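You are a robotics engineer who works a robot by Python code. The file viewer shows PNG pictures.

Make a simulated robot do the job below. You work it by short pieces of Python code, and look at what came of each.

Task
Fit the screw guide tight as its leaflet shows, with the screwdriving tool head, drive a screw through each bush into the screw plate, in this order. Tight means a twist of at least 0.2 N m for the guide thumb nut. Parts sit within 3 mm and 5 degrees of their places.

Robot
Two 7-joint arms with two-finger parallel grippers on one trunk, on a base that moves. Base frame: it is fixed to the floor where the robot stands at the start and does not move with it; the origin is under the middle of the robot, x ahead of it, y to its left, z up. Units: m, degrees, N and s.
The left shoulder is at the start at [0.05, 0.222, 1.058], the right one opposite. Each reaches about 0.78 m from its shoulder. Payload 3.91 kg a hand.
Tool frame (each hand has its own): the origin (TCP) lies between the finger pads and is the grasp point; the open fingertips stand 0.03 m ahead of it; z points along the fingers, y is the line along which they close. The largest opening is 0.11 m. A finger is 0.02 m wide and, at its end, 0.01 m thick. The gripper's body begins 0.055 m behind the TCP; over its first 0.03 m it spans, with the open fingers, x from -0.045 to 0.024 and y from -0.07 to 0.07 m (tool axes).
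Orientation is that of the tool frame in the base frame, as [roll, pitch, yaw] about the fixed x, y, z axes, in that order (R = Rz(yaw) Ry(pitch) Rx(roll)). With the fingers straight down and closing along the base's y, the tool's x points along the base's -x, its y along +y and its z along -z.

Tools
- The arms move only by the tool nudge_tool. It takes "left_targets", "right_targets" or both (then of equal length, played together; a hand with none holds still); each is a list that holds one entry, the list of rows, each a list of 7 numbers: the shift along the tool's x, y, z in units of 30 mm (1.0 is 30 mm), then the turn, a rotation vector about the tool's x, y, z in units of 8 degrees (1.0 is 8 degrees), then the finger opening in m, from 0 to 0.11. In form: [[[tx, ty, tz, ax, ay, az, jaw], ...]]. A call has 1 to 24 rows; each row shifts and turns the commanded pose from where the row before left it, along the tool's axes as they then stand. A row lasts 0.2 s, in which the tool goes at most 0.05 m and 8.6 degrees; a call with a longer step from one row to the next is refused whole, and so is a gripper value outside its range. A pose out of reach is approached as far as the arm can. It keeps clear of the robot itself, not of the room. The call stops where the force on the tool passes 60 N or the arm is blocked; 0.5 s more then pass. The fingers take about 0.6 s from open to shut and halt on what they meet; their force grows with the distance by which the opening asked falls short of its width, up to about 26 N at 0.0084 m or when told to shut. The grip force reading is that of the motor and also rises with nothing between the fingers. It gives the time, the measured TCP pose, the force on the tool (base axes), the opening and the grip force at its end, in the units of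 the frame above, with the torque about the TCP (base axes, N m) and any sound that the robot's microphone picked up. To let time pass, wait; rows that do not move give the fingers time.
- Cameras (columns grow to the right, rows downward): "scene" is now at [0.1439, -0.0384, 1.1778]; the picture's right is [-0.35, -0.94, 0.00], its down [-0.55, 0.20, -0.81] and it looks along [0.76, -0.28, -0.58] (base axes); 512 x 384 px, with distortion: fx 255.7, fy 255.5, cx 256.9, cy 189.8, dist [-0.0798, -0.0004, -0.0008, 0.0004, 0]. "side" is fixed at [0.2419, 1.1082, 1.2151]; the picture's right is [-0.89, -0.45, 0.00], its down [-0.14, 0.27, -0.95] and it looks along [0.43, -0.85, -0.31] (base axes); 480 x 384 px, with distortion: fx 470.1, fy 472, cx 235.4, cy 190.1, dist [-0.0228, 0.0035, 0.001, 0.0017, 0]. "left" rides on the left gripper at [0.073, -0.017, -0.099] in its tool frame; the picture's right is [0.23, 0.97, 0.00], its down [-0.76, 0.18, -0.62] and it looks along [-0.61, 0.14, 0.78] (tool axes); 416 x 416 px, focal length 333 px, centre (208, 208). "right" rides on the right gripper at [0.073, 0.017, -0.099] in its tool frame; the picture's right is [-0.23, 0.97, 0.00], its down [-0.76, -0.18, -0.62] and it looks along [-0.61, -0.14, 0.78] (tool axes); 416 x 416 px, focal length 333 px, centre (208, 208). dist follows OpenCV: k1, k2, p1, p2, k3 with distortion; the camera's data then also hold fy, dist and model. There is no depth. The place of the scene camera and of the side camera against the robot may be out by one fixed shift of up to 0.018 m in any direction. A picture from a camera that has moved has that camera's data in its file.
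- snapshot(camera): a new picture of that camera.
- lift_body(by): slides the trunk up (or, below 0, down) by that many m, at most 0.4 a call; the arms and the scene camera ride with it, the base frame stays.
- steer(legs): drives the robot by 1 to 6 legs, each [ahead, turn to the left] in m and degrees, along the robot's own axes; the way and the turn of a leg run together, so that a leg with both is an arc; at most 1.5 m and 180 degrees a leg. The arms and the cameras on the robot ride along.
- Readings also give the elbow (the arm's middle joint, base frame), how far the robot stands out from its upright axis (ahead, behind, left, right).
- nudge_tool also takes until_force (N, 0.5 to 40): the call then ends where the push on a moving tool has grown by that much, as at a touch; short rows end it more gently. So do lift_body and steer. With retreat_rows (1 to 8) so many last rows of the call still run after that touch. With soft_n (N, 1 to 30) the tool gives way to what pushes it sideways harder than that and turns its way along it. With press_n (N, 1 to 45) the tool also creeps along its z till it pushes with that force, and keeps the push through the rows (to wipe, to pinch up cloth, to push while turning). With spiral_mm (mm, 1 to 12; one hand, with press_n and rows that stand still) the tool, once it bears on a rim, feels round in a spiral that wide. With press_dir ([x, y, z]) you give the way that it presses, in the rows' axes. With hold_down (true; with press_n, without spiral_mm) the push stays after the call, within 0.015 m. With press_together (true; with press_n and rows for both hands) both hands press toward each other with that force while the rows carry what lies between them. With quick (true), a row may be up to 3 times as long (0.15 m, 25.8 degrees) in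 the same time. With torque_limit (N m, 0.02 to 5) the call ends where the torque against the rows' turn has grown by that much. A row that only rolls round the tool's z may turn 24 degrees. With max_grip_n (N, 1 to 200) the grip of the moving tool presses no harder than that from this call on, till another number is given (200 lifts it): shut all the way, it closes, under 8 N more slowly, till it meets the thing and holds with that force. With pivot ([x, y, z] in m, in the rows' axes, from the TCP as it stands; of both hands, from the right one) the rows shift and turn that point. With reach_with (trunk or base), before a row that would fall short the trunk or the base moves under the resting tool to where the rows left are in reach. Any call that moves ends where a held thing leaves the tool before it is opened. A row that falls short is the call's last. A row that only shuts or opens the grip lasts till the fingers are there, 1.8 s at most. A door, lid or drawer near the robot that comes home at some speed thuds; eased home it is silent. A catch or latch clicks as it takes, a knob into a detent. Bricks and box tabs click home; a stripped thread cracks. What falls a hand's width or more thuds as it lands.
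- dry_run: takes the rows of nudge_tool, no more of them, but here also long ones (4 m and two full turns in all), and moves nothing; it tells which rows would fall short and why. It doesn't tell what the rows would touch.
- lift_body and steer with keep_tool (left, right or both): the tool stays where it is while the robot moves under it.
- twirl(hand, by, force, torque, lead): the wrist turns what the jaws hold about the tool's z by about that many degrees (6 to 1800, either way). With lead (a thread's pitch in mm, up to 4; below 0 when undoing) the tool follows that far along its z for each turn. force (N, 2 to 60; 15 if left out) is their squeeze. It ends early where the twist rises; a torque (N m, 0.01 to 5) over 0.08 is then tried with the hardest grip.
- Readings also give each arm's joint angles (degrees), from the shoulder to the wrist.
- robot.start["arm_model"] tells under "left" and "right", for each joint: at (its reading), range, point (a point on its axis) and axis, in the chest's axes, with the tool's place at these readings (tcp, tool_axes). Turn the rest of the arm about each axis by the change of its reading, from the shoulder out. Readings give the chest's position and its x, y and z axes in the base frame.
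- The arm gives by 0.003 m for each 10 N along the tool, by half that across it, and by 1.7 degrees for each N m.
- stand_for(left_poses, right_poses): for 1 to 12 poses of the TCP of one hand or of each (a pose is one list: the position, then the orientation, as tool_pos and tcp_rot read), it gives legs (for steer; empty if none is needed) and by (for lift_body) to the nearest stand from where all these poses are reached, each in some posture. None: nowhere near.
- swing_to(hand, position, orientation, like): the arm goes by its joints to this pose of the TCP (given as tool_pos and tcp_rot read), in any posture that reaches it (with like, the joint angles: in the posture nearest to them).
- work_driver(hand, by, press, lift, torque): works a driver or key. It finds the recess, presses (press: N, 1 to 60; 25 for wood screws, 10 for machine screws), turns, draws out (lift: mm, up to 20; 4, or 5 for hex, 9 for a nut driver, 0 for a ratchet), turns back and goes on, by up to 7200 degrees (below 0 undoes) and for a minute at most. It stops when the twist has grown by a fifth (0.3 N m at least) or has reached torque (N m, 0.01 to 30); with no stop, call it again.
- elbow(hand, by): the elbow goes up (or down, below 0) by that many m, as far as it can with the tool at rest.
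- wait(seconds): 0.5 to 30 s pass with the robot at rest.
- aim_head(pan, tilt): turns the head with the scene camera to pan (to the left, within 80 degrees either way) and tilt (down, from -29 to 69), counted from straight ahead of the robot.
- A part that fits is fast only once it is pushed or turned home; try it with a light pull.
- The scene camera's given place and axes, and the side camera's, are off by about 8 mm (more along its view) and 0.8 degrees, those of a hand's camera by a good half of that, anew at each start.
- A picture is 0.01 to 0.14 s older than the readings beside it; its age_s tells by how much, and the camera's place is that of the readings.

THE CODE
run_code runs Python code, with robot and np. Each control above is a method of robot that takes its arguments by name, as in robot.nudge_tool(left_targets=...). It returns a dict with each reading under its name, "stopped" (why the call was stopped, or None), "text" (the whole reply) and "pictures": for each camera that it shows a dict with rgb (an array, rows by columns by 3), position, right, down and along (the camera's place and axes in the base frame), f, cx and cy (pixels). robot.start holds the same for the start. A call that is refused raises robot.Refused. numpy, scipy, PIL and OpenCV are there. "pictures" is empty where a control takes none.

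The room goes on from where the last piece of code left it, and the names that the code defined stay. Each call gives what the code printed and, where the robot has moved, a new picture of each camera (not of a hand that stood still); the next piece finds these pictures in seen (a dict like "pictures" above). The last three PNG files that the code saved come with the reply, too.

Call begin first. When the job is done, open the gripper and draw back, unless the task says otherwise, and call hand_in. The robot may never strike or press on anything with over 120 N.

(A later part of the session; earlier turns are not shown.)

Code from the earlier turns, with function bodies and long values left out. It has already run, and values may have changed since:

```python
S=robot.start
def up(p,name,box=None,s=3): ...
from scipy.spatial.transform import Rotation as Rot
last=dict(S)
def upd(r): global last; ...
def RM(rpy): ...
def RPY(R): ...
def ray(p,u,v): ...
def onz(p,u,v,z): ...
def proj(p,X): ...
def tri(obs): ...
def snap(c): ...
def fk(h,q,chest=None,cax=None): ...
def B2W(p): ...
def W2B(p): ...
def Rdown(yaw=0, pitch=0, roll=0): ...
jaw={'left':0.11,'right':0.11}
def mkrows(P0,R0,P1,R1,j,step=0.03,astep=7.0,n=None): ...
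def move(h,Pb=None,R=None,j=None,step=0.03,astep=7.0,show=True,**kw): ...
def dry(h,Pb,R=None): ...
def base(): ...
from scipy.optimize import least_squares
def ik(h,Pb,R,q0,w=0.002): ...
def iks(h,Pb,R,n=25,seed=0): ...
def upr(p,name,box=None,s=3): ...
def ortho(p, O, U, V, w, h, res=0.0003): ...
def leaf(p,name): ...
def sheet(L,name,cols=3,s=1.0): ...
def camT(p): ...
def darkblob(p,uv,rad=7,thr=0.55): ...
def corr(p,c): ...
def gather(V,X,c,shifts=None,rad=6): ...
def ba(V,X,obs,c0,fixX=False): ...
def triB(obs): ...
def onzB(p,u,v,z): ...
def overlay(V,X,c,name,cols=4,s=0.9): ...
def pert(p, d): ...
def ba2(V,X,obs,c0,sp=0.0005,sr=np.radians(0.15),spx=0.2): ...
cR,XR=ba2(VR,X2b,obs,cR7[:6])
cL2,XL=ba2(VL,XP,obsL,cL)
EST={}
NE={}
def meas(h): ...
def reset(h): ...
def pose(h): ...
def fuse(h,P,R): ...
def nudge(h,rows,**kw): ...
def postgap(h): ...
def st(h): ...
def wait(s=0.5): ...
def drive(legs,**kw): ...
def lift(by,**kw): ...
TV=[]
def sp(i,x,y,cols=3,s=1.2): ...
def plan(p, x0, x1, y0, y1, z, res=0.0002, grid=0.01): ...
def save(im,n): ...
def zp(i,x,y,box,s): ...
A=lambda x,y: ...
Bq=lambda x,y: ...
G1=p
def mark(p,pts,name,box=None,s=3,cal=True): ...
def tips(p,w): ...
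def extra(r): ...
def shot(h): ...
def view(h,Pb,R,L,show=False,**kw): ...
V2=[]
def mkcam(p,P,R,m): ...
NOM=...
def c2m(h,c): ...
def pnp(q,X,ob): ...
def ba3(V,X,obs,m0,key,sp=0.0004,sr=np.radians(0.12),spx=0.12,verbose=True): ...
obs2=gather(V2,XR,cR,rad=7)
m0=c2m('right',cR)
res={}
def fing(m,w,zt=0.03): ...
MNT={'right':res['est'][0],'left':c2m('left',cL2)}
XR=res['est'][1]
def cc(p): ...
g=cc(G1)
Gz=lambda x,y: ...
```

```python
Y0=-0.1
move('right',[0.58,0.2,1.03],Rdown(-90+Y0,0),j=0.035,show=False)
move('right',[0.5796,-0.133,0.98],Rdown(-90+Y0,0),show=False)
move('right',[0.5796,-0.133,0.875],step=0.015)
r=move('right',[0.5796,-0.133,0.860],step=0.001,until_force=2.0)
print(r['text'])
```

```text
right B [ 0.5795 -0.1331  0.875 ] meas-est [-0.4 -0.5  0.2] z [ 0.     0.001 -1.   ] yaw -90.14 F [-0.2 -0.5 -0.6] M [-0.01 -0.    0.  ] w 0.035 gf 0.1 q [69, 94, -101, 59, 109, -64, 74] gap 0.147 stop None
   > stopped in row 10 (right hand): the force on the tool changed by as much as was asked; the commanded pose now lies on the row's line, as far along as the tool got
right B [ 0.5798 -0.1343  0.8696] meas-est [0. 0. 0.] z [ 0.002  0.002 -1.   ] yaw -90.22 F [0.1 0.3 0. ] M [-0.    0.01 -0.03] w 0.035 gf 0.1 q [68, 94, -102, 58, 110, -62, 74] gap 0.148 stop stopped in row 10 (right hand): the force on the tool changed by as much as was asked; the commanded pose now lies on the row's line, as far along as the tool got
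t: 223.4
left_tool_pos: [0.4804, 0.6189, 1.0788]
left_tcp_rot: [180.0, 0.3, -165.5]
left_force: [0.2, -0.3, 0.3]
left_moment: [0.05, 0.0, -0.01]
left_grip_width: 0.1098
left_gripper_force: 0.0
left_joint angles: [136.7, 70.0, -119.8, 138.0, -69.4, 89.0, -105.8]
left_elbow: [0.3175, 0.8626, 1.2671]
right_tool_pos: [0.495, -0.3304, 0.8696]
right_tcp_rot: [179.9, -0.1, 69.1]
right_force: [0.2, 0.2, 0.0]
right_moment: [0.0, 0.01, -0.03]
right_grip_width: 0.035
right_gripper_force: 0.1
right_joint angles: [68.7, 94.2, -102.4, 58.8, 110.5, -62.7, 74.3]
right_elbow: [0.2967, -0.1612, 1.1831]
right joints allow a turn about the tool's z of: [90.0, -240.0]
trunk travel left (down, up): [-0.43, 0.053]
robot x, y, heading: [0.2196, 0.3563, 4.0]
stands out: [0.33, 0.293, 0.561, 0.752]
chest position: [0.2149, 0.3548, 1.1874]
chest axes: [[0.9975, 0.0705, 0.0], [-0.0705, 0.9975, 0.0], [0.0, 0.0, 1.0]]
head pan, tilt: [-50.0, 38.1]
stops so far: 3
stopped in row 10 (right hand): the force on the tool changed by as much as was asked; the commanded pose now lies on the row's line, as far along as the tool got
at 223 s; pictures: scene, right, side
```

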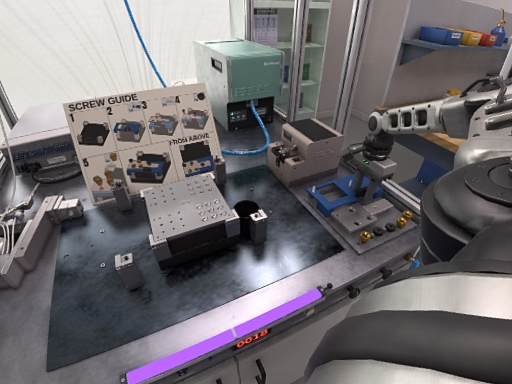

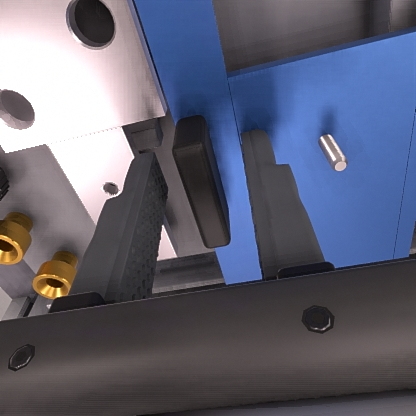

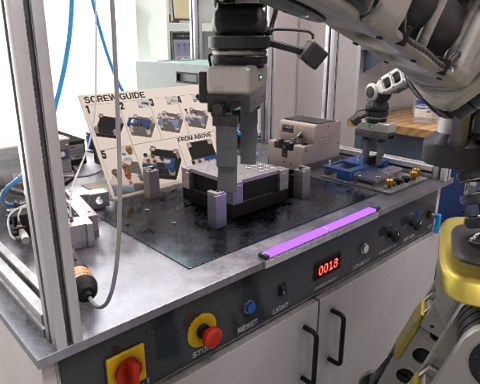

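```python
def nudge(h,rows,**kw):
    P0,R0=pose(h);P,R=P0.copy(),R0.copy()
    r=upd(robot.nudge_tool(**{h+'_targets':[rows]},**kw)); extra(r)
    for w in rows:
        P=P+R@(np.array(w[:3])*0.03);R=R@Rot.from_rotvec(np.radians(np.array(w[3:6])*8)).as_matrix()
    if any(k in kw for k in ['press_n','soft_n','pivot']): reset(h)
    elif r['stopped']:
        if "lies on the row's line" in r['stopped'] and np.linalg.norm(P-P0)>1e-4 and np.abs(R-R0).max()<0.01:
            d=(P-P0)/np.linalg.norm(P-P0);EST[h]=(P0+d*((meas(h)[0]-P0)@d),R0);NE[h]=3
        else: reset(h)
    else: fuse(h,P,R)
    return r
def fuse(h,P,R):
    Pm,Rm=meas(h);dr=Rot.from_matrix(Rm@R.T).as_rotvec()
    if not FUSE[h]: EST[h]=(P,R);return
    if np.linalg.norm(Pm-P)>0.004 or np.degrees(np.linalg.norm(dr))>1.2: reset(h);print('   (reset)');return
    if np.linalg.norm(P-EST[h][0])<0.002 and np.abs(R-EST[h][1]).max()<0.01: EST[h]=(P,R);return
    NE[h]=min(NE[h]+1,10);g=1/NE[h]
    EST[h]=(P+g*(Pm-P),Rot.from_rotvec(g*dr).as_matrix()@R)
FUSE={'left':True,'right':True}
def grip(h,j,n=4,**kw):
    jaw[h]=j;r=nudge(h,[[0,0,0,0,0,0,float(j)]]*n,**kw);st(h);return r
def rel(h,d,**kw): return move(h,W2B(pose(h)[0])+np.array(d),**kw)
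def mf(h,s=1.0):
    r=wait(s);return W2B(r[h+'_mean force']).round(2)
EST['right']=(B2W([0.5795,-0.1331,0.8696]),Rdown(-90.14));NE['right']=4
p=shot('right');print(proj(cc(p),B2W([0.6305,-0.1353,0.8565])))
for z in [0.8545,0.8565,0.8585]: print(z,onzB(cc(p),339.7,166,z))
print(mf('right'))
grip('right',0.0)
print(mf('right'))
rel('right',[0,0,0.012],step=0.003)
print(mf('right'))
```

```text
[336.5965 161.648 ]
0.8545 [ 0.6322 -0.1389  0.8545]
0.8565 [ 0.6316 -0.1375  0.8565]
0.8585 [ 0.631  -0.1361  0.8585]
[-0.11 -0.15  0.26]
right B [ 0.5795 -0.1331  0.8696] meas-est [-0.3 -0.3 -0.4] z [ 0.  0. -1.] yaw -90.14 F [0.4 0.  1.4] M [ 0.   -0.03  0.02] w 0.0118 gf 26.0 q [68, 94, -102, 58, 110, -62, 74] gap 0.147 stop None
[1.43 0.6  0.75]
right B [ 0.5793 -0.1334  0.8813] meas-est [-0.8 -1.1 -1.1] z [-0.001  0.    -1.   ] yaw -90.16 F [ 0.2 -0.  -3.5] M [-0.06  0.13 -0.02] w 0.0118 gf 25.9 q [69, 95, -100, 60, 108, -65, 75] gap 0.146 stop None
[-0.46 -0.16 -3.82]
at 229 s; pictures: scene, right, side
```

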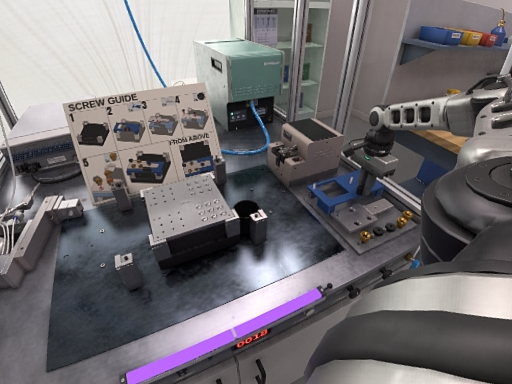

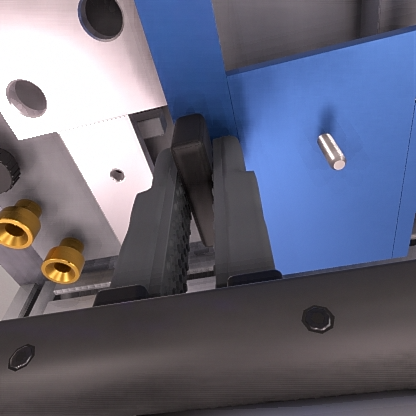

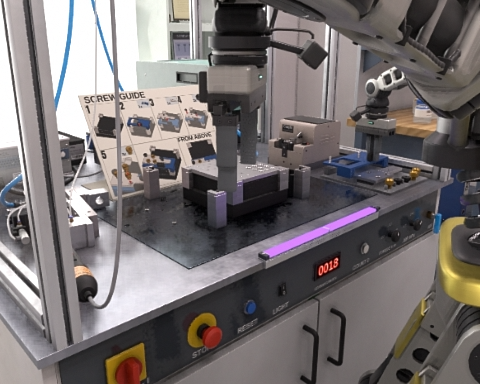

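```python
move('right',[0.5795,-0.133,1.02],step=0.02)
move('right',[0.5968,0.311,1.10],Rdown(-90+Y0),step=0.025)
dry('left',[0.38,0.56,0.98],Rdown(-35,85))
```

```text
right B [ 0.5796 -0.1329  1.0198] meas-est [ 0.5  0.3 -1.2] z [-0.001  0.    -1.   ] yaw -90.17 F [-0.4  0.7 -3.9] M [-0.03  0.12  0.05] w 0.0118 gf 26.1 q [74, 101, -75, 65, 93, -91, 79] gap 0.14 stop None
right B [0.5968 0.3109 1.0997] meas-est [ 0.1 -0.7 -1.5] z [-0.001  0.    -1.   ] yaw -90.12 F [-0.4  0.2 -4.8] M [-0.02  0.1  -0.02] w 0.0118 gf 25.8 q [88, 59, -69, 100, 93, -109, 156] gap 0.313 stop None
left hand would fall short: row 2, 3, 4, 5, 6, 7, 8, 9, 10, 11, 12 (row 2: joint 4 at its end (1 is at the shoulder); short by 0.011 m and 5.0 degrees; another posture of the arm reaches the last pose; with reach_with the robot looks for a place from which the rows are in reach)
at 235 s; pictures: scene, right, side
```

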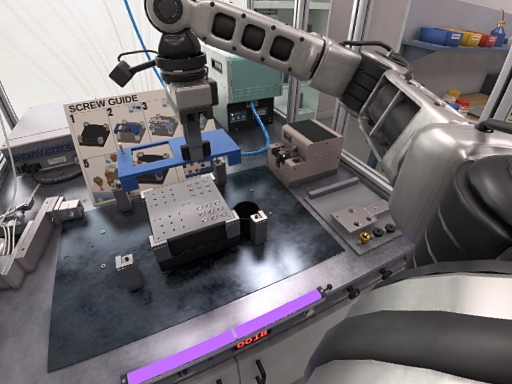

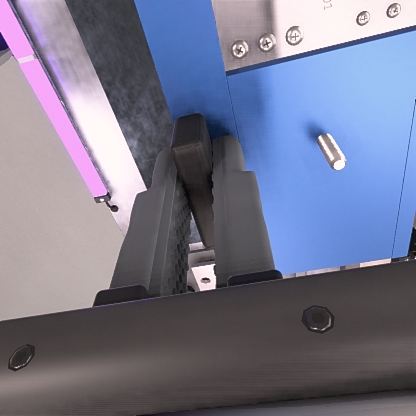

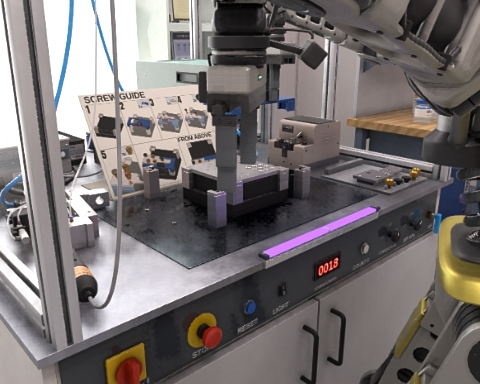

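```python
move('left',[0.43,0.64,1.06],Rdown(10,25))
d=dry('left',[0.48,0.58,0.97],Rdown(-45,80))
LV=[]
p=view('left',[0.48,0.58,0.97],Rdown(-45,80),LV,show=True)
if p: upr(p,'a0.png',box=(0,0,416,300),s=3)
```

```text
left B [0.4298 0.6399 1.0601] meas-est [-0.2 -0.1  0.1] z [ 0.415  0.073 -0.907] yaw 9.91 F [-1.   0.3 -1.2] M [ 0.01  0.   -0.01] w 0.1098 gf 0.1 q [121, 29, -114, 120, -95, 62, -102] gap 0.197 stop None
every row is in reach
left B [0.4799 0.5799 0.9697] meas-est [ 1.5 -1.2 -1. ] z [ 0.696 -0.697 -0.173] yaw -45.01 F [ 0.2  0.1 -0.1] M [-0.02  0.    0.02] w 0.1098 gf 0.0 q [60, 43, -89, 108, -164, -3, -132] gap 0.172 stop None
at 240 s; pictures: scene, left, side, a0.png
```

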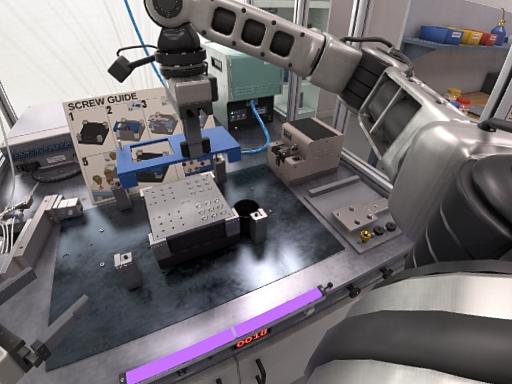

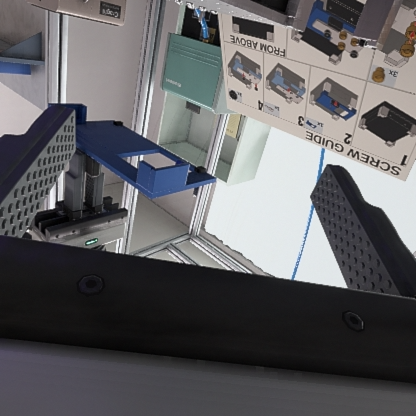

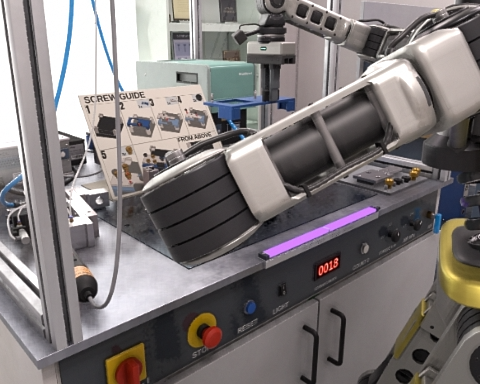

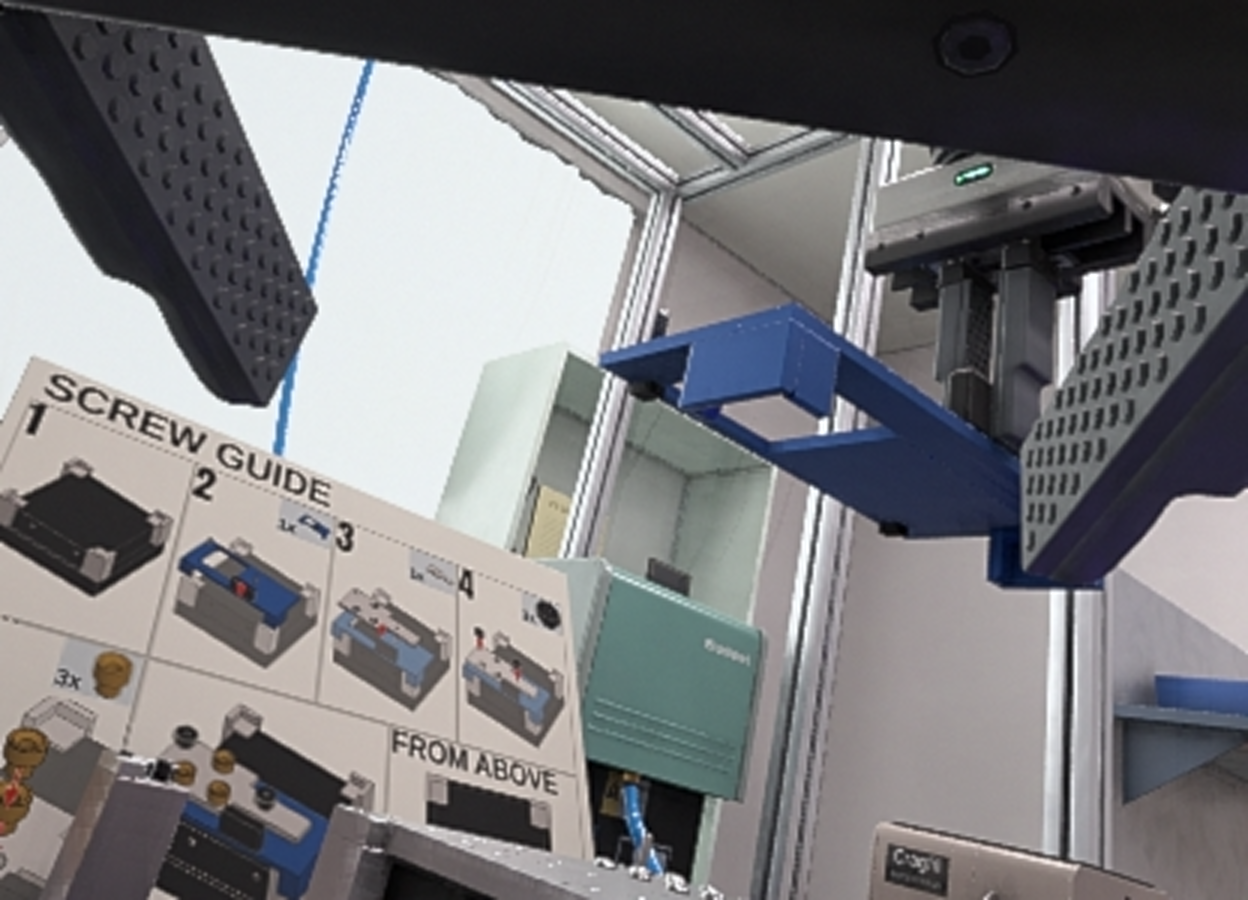

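```python
view('left',[0.48,0.47,0.96],Rdown(-20,52),LV,show=True)
move('right',[0.5935,0.3111,0.99],Rdown(-90+Y0),step=0.02)
move('right',[0.5935,0.3111,0.957],step=0.01)
wait();pl=shot('left');pr=shot('right')
upr(pl,'a0.png',box=(0,0,416,300),s=3)
mark(pr,W2B(XR),'a1.png',box=(100,0,416,280),s=3.5);
```

```text
left B [0.4801 0.4701 0.9601] meas-est [ 0.5 -0.1  0. ] z [ 0.741 -0.268 -0.616] yaw -19.89 F [-0.6  0.2 -0.3] M [0.02 0.01 0.04] w 0.1098 gf 0.0 q [55, 14, -81, 115, -161, 69, -126] gap 0.203 stop None
right B [0.5934 0.3111 0.9897] meas-est [-0.4 -0.  -1.7] z [-0.001  0.    -1.   ] yaw -90.11 F [ 0.1  0.5 -4.2] M [-0.03  0.11  0.04] w 0.0118 gf 26.1 q [76, 62, -75, 104, 85, -94, 156] gap 0.299 stop None
right B [0.5935 0.3111 0.9569] meas-est [-0.3 -0.2 -0.9] z [-0.001  0.    -1.   ] yaw -90.13 F [-0.3 -0.8 -3.1] M [-0.06  0.15  0.04] w 0.0118 gf 25.6 q [73, 62, -77, 104, 82, -89, 155] gap 0.299 stop None
at 246 s; pictures: scene, right, left, side, a0.png, a1.png
```

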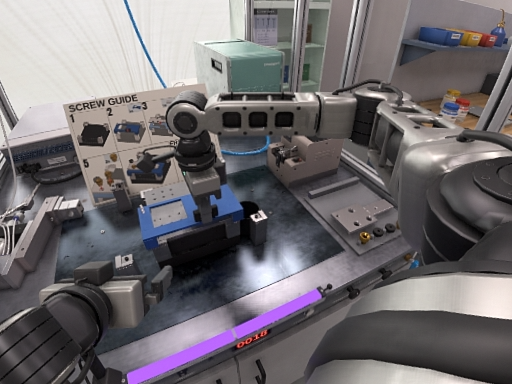

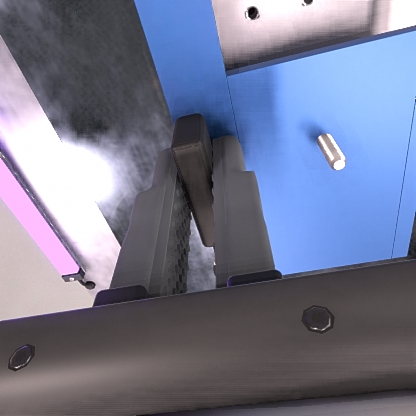

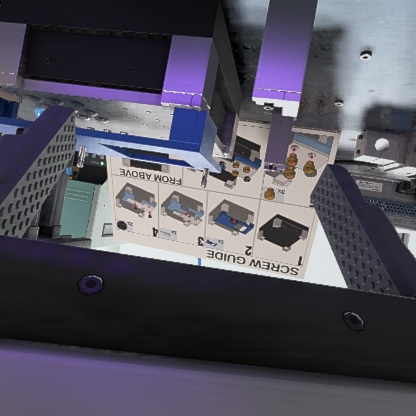

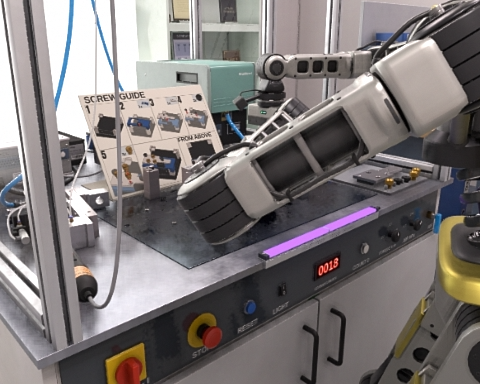

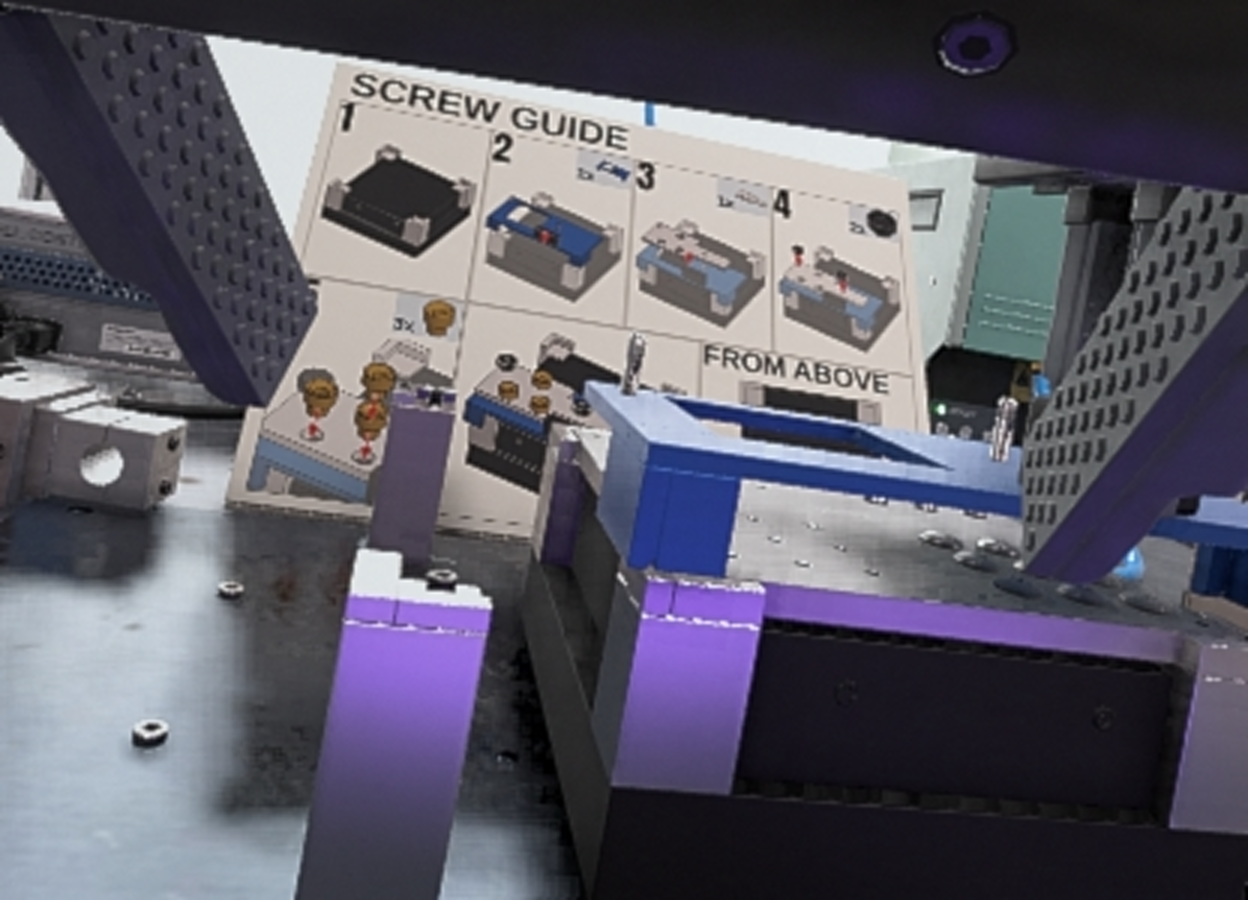

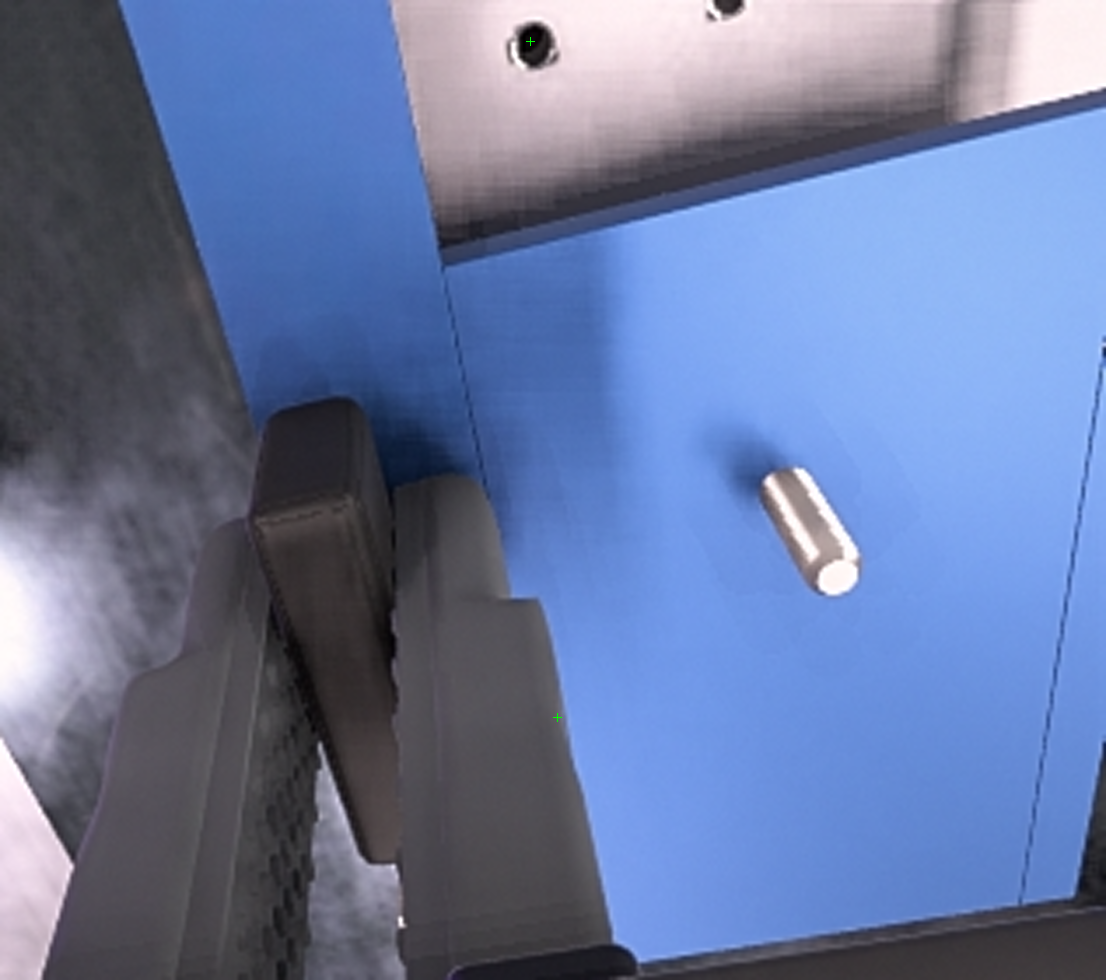

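```python
FUSE['right']=False
print(mf('right'))
r=move('right',[0.5935,0.3111,0.937],step=0.001,until_force=3.0)
print(mf('right'))
pl=shot('left');upr(pl,'a0.png',box=(0,30,260,220),s=5)
```

```text
[-0.18  0.01 -3.69]
   > stopped in row 9 (right hand): the force on the tool changed by as much as was asked; the commanded pose now lies on the row's line, as far along as the tool got
right B [0.5935 0.3111 0.9494] meas-est [-0.8 -0.1 -0. ] z [-0.001  0.    -1.   ] yaw -90.13 F [ 0.4 -0.1 -1.4] M [-0.01  0.07  0.03] w 0.0118 gf 25.3 q [72, 62, -77, 104, 81, -89, 155] gap 0.298 stop stopped in row 9 (right hand): the force on the tool changed by as much as was asked; the commanded pose now lies on the row's line, as far along as the tool got
[ 0.09  0.   -2.61]
at 250 s; pictures: scene, right, side, a0.png
```

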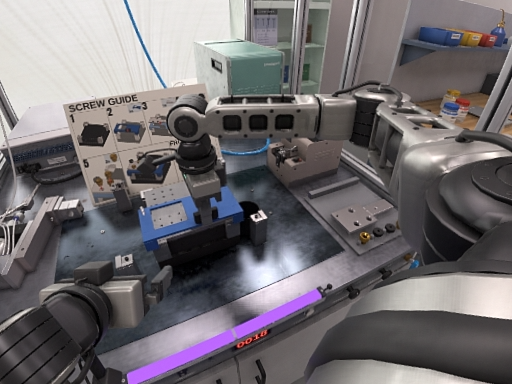

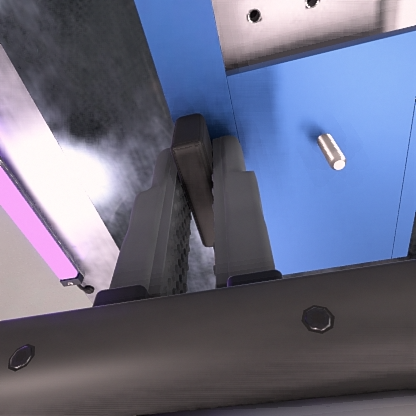

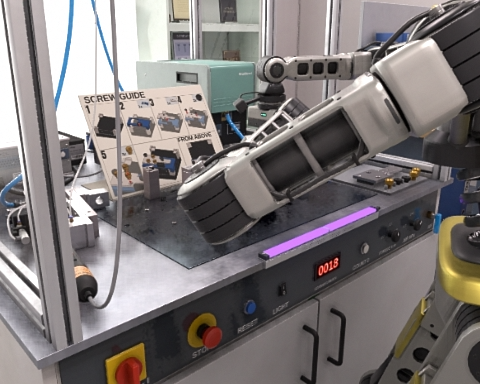

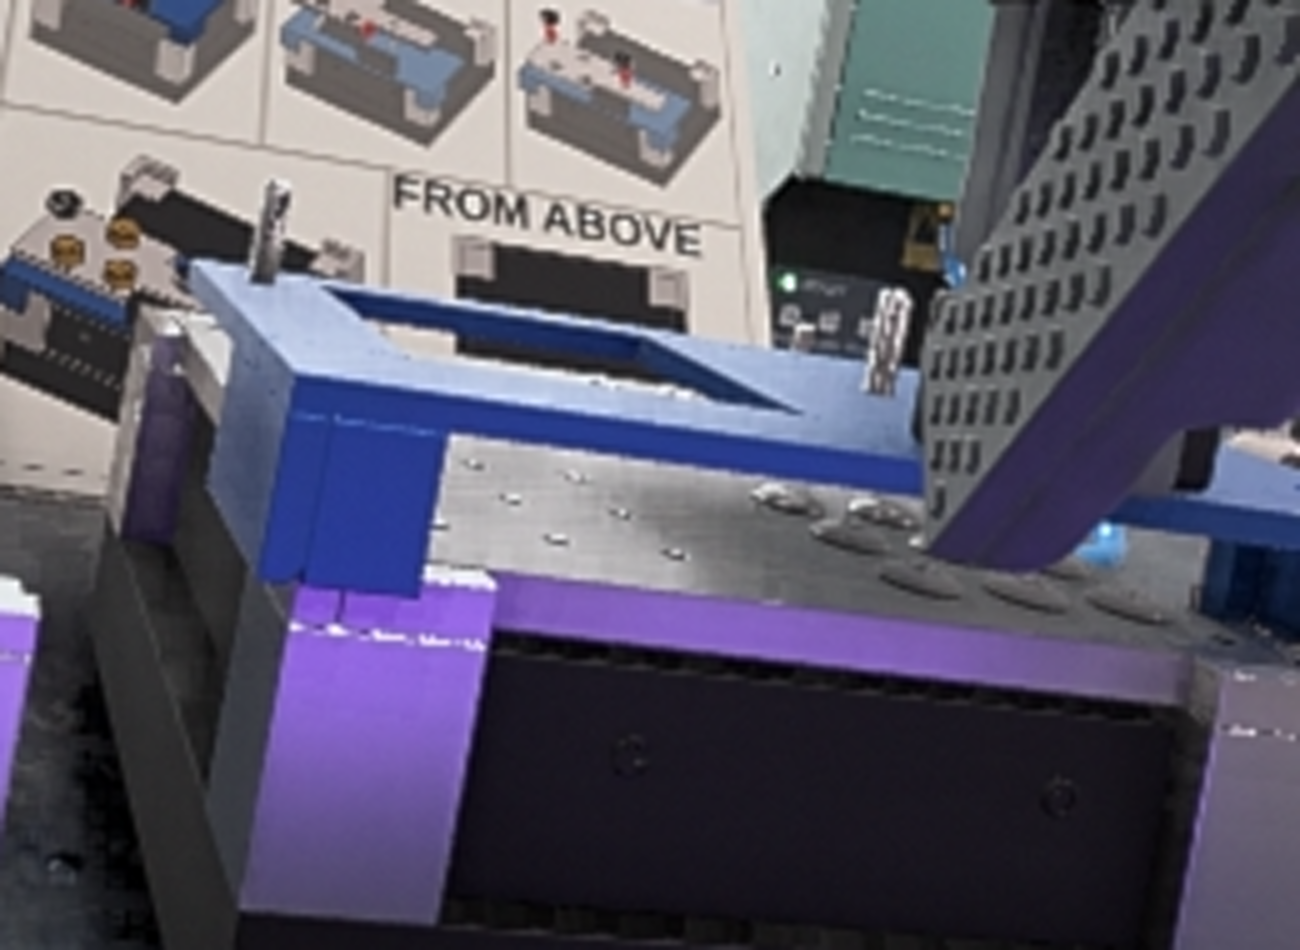

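```python
def fm(h,n=6):
    F=[];M=[]
    for i in range(n):
        r=wait(0.5);F.append(r[h+'_mean force']);M.append(r[h+'_moment'])
    return W2B(np.mean(F,0)).round(2),W2B(np.mean(M,0)).round(3)
print(fm('right'))
rel('right',[0,0,-0.001],show=False);print(fm('right'))
rel('right',[0,0,0.004],show=False);print(fm('right'))
```

```text
(array([ 0.05,  0.04, -2.44]), array([-0.   ,  0.091,  0.012]))
(array([-0.41,  0.02, -0.18]), array([-0.019,  0.012,  0.033]))
(array([-0.02,  0.14, -3.59]), array([-0.056,  0.114,  0.003]))
at 260 s; pictures: scene, side
```

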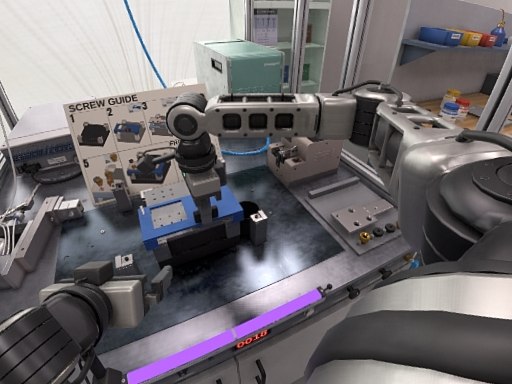

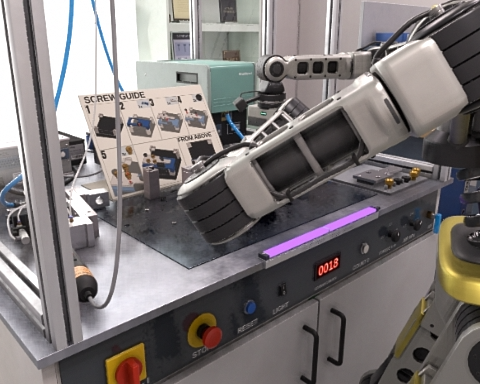

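```python
move('right',[0.5968,0.3111,0.9524],show=False)
r=move('right',[0.5968,0.3111,0.937],step=0.001,until_force=3.0)
print(fm('right'))
pl=shot('left');upr(pl,'a0.png',box=(0,30,260,220),s=5)
```

```text
> stopped in row 8 (right hand): the force on the tool changed by as much as was asked; the commanded pose now lies on the row's line, as far along as the tool got
right B [0.5968 0.3111 0.9471] meas-est [ 0.7 -1.6  0. ] z [-0.001  0.    -1.   ] yaw -90.13 F [ 0.6 -0.7 -2.3] M [-0.12  0.06  0.02] w 0.0118 gf 25.6 q [72, 62, -77, 103, 81, -89, 154] gap 0.3 stop stopped in row 8 (right hand): the force on the tool changed by as much as was asked; the commanded pose now lies on the row's line, as far along as the tool got
(array([ 1.44, -0.41, -2.84]), array([-0.14 ,  0.017,  0.002]))
at 266 s; pictures: scene, right, side, a0.png
```

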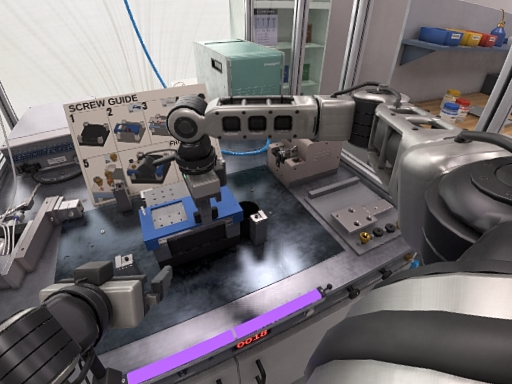

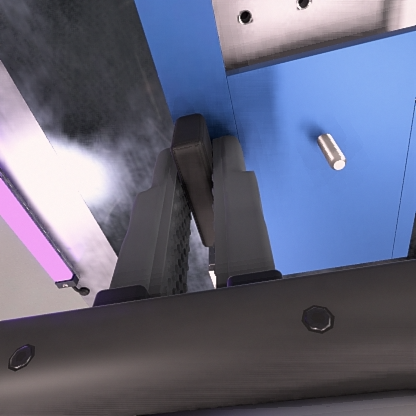

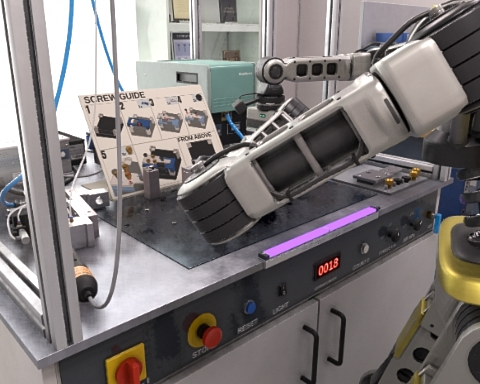

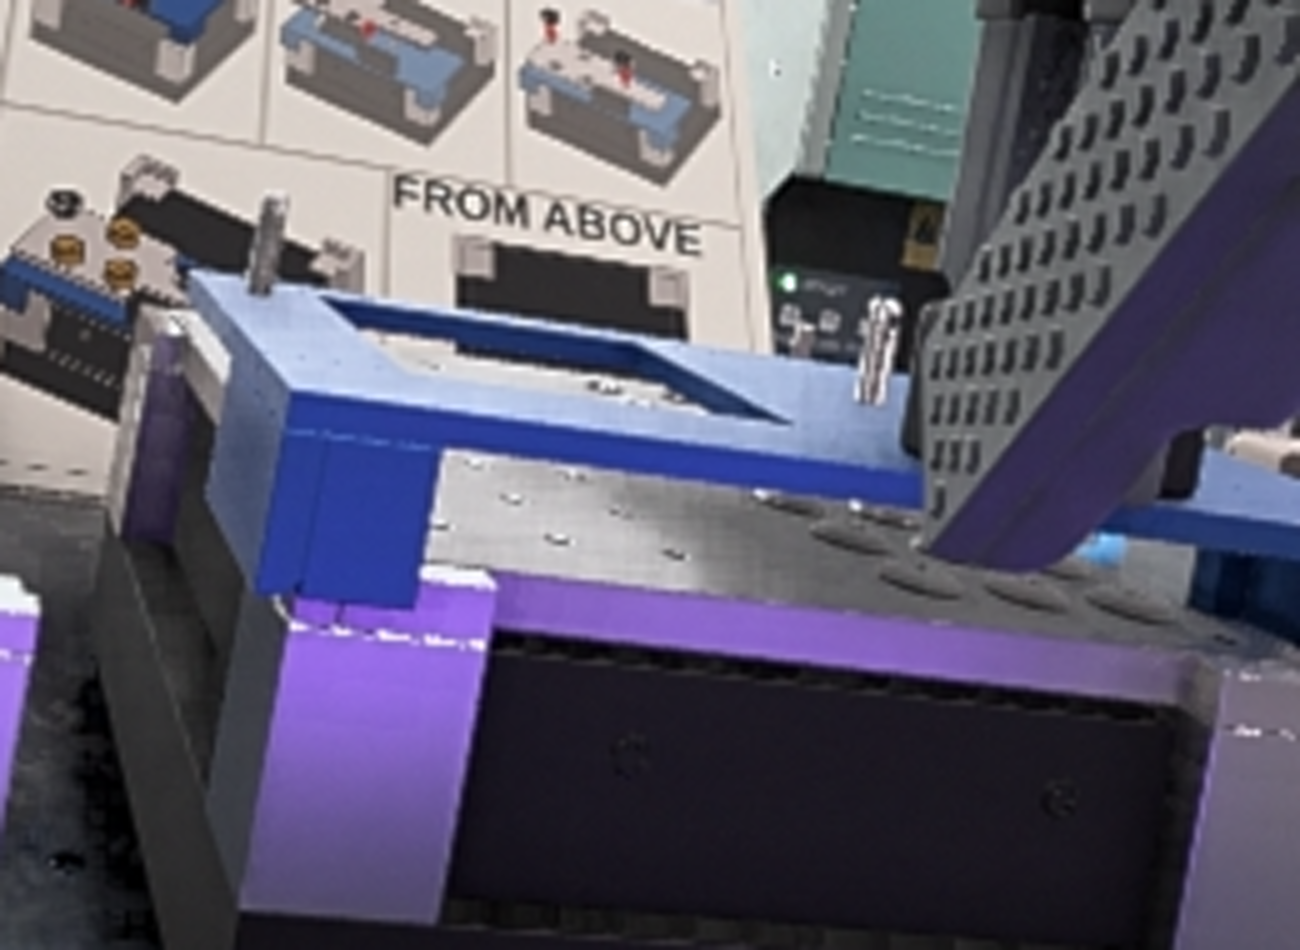

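```python
rel('right',[0.001,-0.0003,0.0],show=False);print(fm('right',3))
P=W2B(pose('right')[0])
r=move('right',[P[0],P[1],0.925],step=0.001,until_force=3.0)
print(fm('right',4))
pl=shot('left');upr(pl,'a0.png',box=(0,30,260,220),s=5)
```

```text
(array([-0.3 , -1.8 , -2.99]), array([-0.222,  0.144, -0.027]))
   > stopped in row 4 (right hand): the force on the tool changed by as much as was asked; the commanded pose now lies on the row's line, as far along as the tool got
right B [0.5978 0.3108 0.9474] meas-est [ 0.1 -0.3  0. ] z [-0.001  0.    -1.   ] yaw -90.13 F [ 0.4 -1.  -3.1] M [-0.06  0.12  0.01] w 0.0118 gf 26.2 q [71, 62, -76, 103, 81, -88, 154] gap 0.299 stop stopped in row 4 (right hand): the force on the tool changed by as much as was asked; the commanded pose now lies on the row's line, as far along as the tool got
(array([-0.84, -1.8 , -3.74]), array([-0.181,  0.175, -0.01 ]))
at 271 s; pictures: scene, side, a0.png
```

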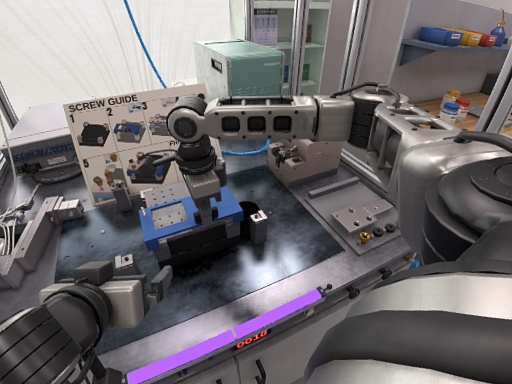

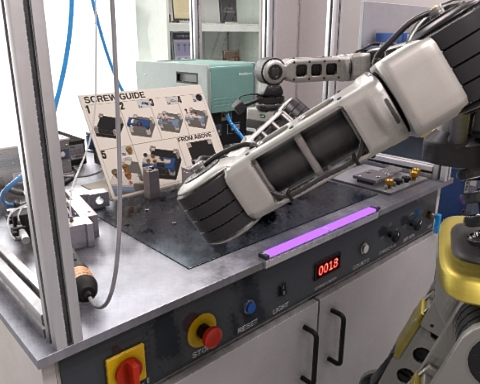

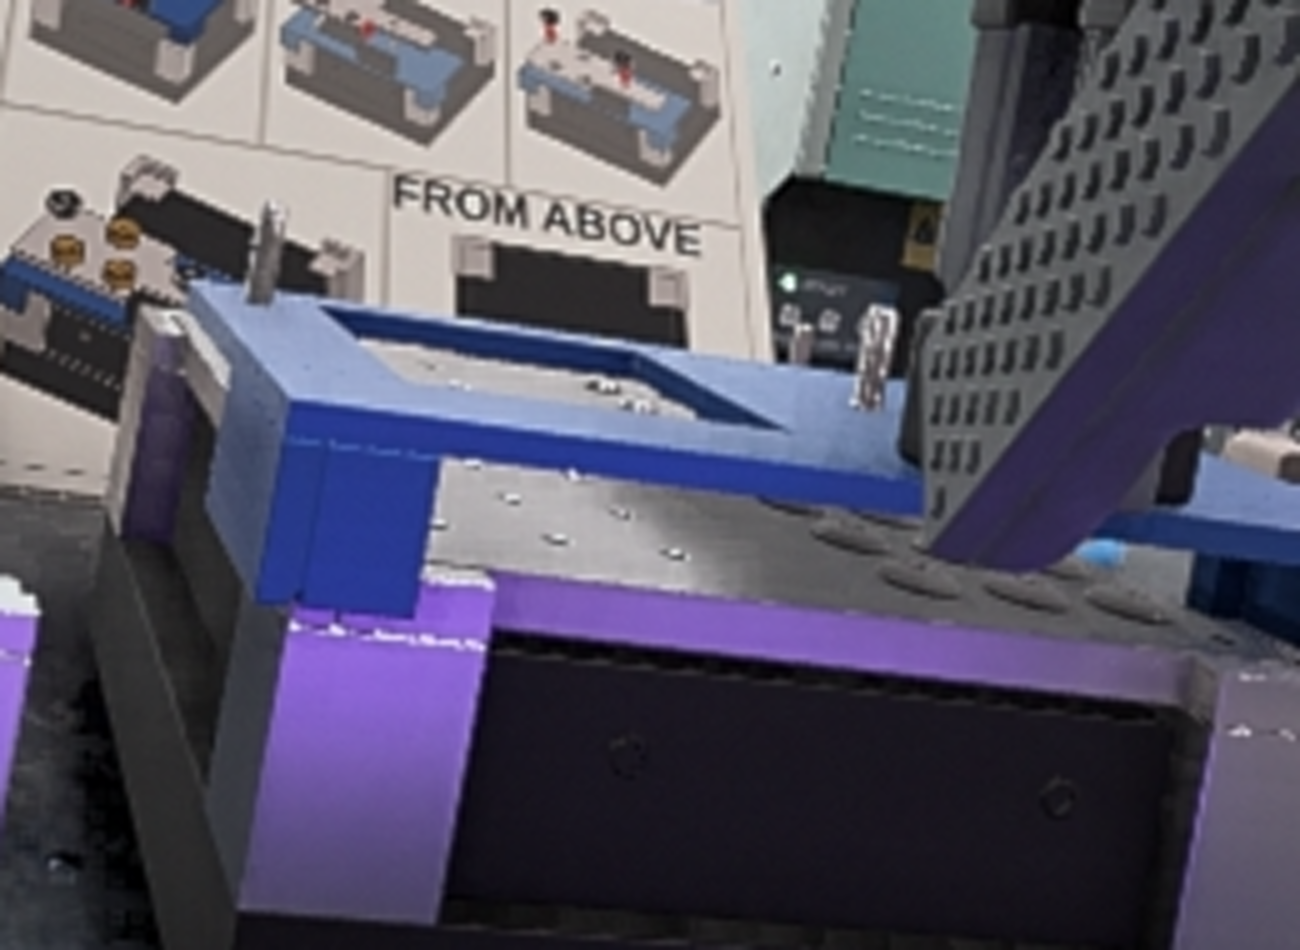

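```python
def step(h,d,n=4,rot=None):
    P,R=pose(h);t=R.T@B2W(d)/0.03
    a=[0,0,0] if rot is None else list(R.T@B2W(rot)/8)
    r=nudge(h,[[float(x) for x in [*t,*a,jaw[h]]]]+[[0,0,0,0,0,0,float(jaw[h])]]*n)
    F=r.get(h+'_mean force',r[h+'_force'])
    return W2B(F),W2B(r[h+'_moment']),r
def admit(h,F0,zmin,fmax=6,dz=0.001,k=0.0003,N=40,dead=0.4,M0=None):
    d=np.zeros(3);cnt=0
    for i in range(N):
        F,M,r=step(h,d);F=F-F0;P=W2B(pose(h)[0])
        print(P,F.round(1),(M if M0 is None else M-M0).round(2))
        if r['stopped']: break
        lat=np.where(np.abs(F[:2])>dead,F[:2],0)*k;lat=np.clip(lat,-0.0008,0.0008)
        if F[2]>fmax:
            cnt+=1
            if cnt>=2 or np.abs(F[:2]).max()<0.8: break
            d=np.r_[lat,0]
        else:
            cnt=0
            if P[2]<=zmin: break
            d=np.r_[lat,-dz]
    return F
F=admit('right',np.array([0,0,-3.65]),0.925,M0=np.array([-0.056,0.114,0]))
pl=shot('left');upr(pl,'a0.png',box=(0,30,260,220),s=5)
```

```text
[0.5978 0.3108 0.9474] [-0.9 -1.9 -0. ] [-0.13  0.05  0.02]
[0.5975 0.3102 0.9464] [ 1.  -1.2  0.6] [-0.14 -0.08  0.08]
[0.5978 0.3099 0.9454] [ 0.7 -0.4  0.2] [-0.02 -0.06 -0.01]
[0.598  0.3097 0.9444] [ 0.2  0.1 -0.3] [0.03 0.01 0.01]
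[0.598  0.3097 0.9434] [ 0.2  0.5 -0.1] [ 0.    0.   -0.01]
[0.598  0.3099 0.9424] [-0.1 -0.8 -0.1] [-0.09  0.04  0.04]
[0.598  0.3096 0.9414] [-0.3 -0.3  0. ] [ 0.01 -0.01  0.04]
[0.598  0.3096 0.9404] [-0.3  0.  -0.1] [ 0.02  0.03 -0.01]
[0.598  0.3096 0.9394] [-0.1 -0.  -0.3] [-0.04  0.02  0.01]
[0.598  0.3096 0.9384] [-0.1 -0.   0.4] [-0.03  0.03 -0.01]
[0.598  0.3096 0.9374] [ 0.2  0.2 -0.2] [0.01 0.01 0.02]
[0.598  0.3096 0.9364] [-0.2  0.3 -0.2] [ 0.05 -0.    0.02]
[0.598  0.3096 0.9354] [-0.2  0.2 -0.2] [ 0.03 -0.02  0.01]
[0.598  0.3096 0.9344] [-0.1  0.4 -0.2] [0.09 0.   0.01]
[0.598  0.3096 0.9334] [0.2 0.2 0.1] [0.02 0.   0.02]
[0.598  0.3096 0.9324] [-0.1  0.6  0.1] [0.05 0.03 0.01]
[0.598  0.3098 0.9314] [-0.2  0.1  1.8] [-0.23 -0.05  0.01]
[0.598  0.3098 0.9304] [ 0.2 -0.6  3.5] [ 0.11 -0.08  0.02]
[0.598  0.3096 0.9294] [ 0.  -0.5  6.1] [ 0.15 -0.08 -0.01]
at 292 s; pictures: scene, right, side, a0.png
```

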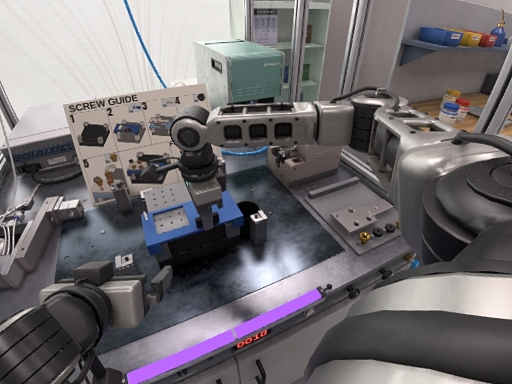

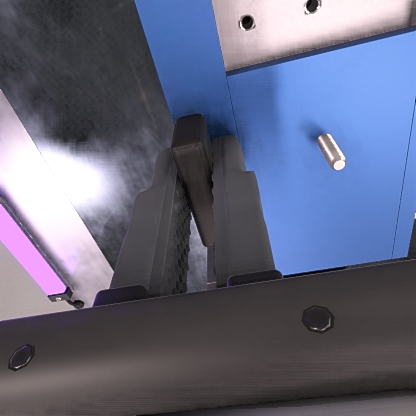

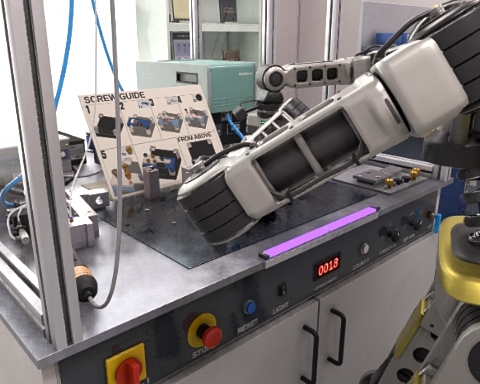

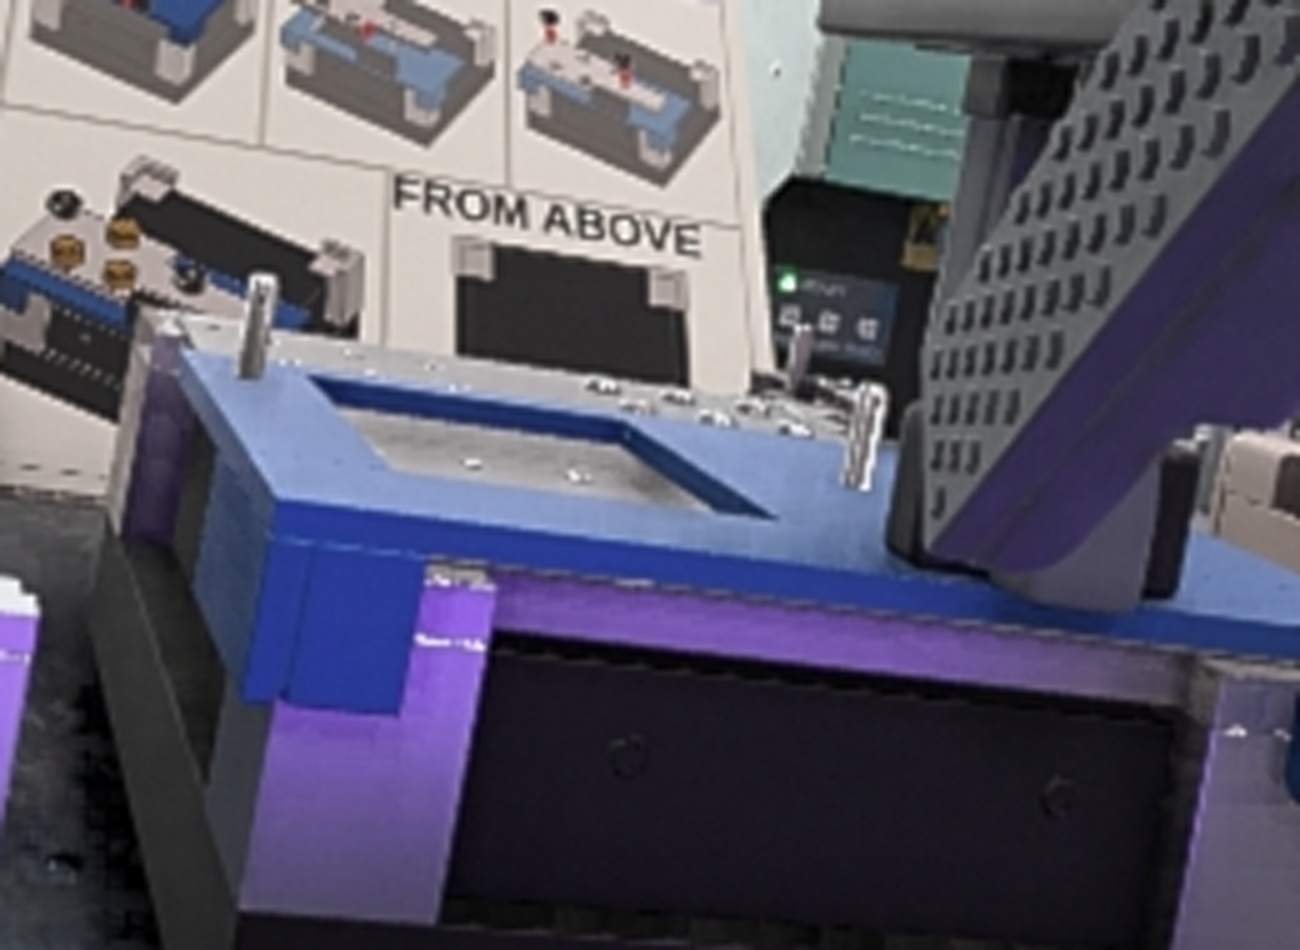

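```python
rel('right',[0,0,0.001],show=False)
grip('right',0.035)
rel('right',[0,0,0.06],step=0.015)
FUSE['right']=True
move('left',[0.42,0.60,1.0],Rdown(-20,52))
jaw['right']=0.11
BV=[]
for Pb,R in [([0.66,0.39,1.0],Rdown(-90,0)),([0.63,0.37,1.0],Rdown(0,0)),([0.65,0.33,1.0],Rdown(90,0)),([0.60,0.36,1.04],Rdown(0,10))]:
    view('right',Pb,R,BV)
sheet([p['rgb'][:320] for p in BV],'a0.png',cols=2,s=1.8)
```

```text
right B [0.598  0.3096 0.9304] meas-est [-1.   0.2  0.3] z [-0.001  0.    -1.   ] yaw -90.13 F [0.4 0.  0. ] M [-0.    0.01  0.  ] w 0.0347 gf 0.0 q [69, 62, -77, 102, 79, -86, 154] gap 0.299 stop None
right B [0.598  0.3096 0.9904] meas-est [-1.4 -1.  -0.4] z [-0.001  0.    -1.   ] yaw -90.13 F [0.7 1.2 0.9] M [-0.01  0.01 -0.04] w 0.0347 gf 0.1 q [75, 62, -73, 104, 84, -94, 155] gap 0.299 stop None
left B [0.4199 0.5999 1.0001] meas-est [-0.4 -0.6  0.3] z [ 0.74  -0.27  -0.616] yaw -19.99 F [-0.4 -0.4 -0.7] M [ 0.03  0.01 -0.02] w 0.1098 gf 0.0 q [59, 44, -75, 134, -147, 60, -132] gap 0.23 stop None
at 309 s; pictures: scene, right, left, side, a0.png
```

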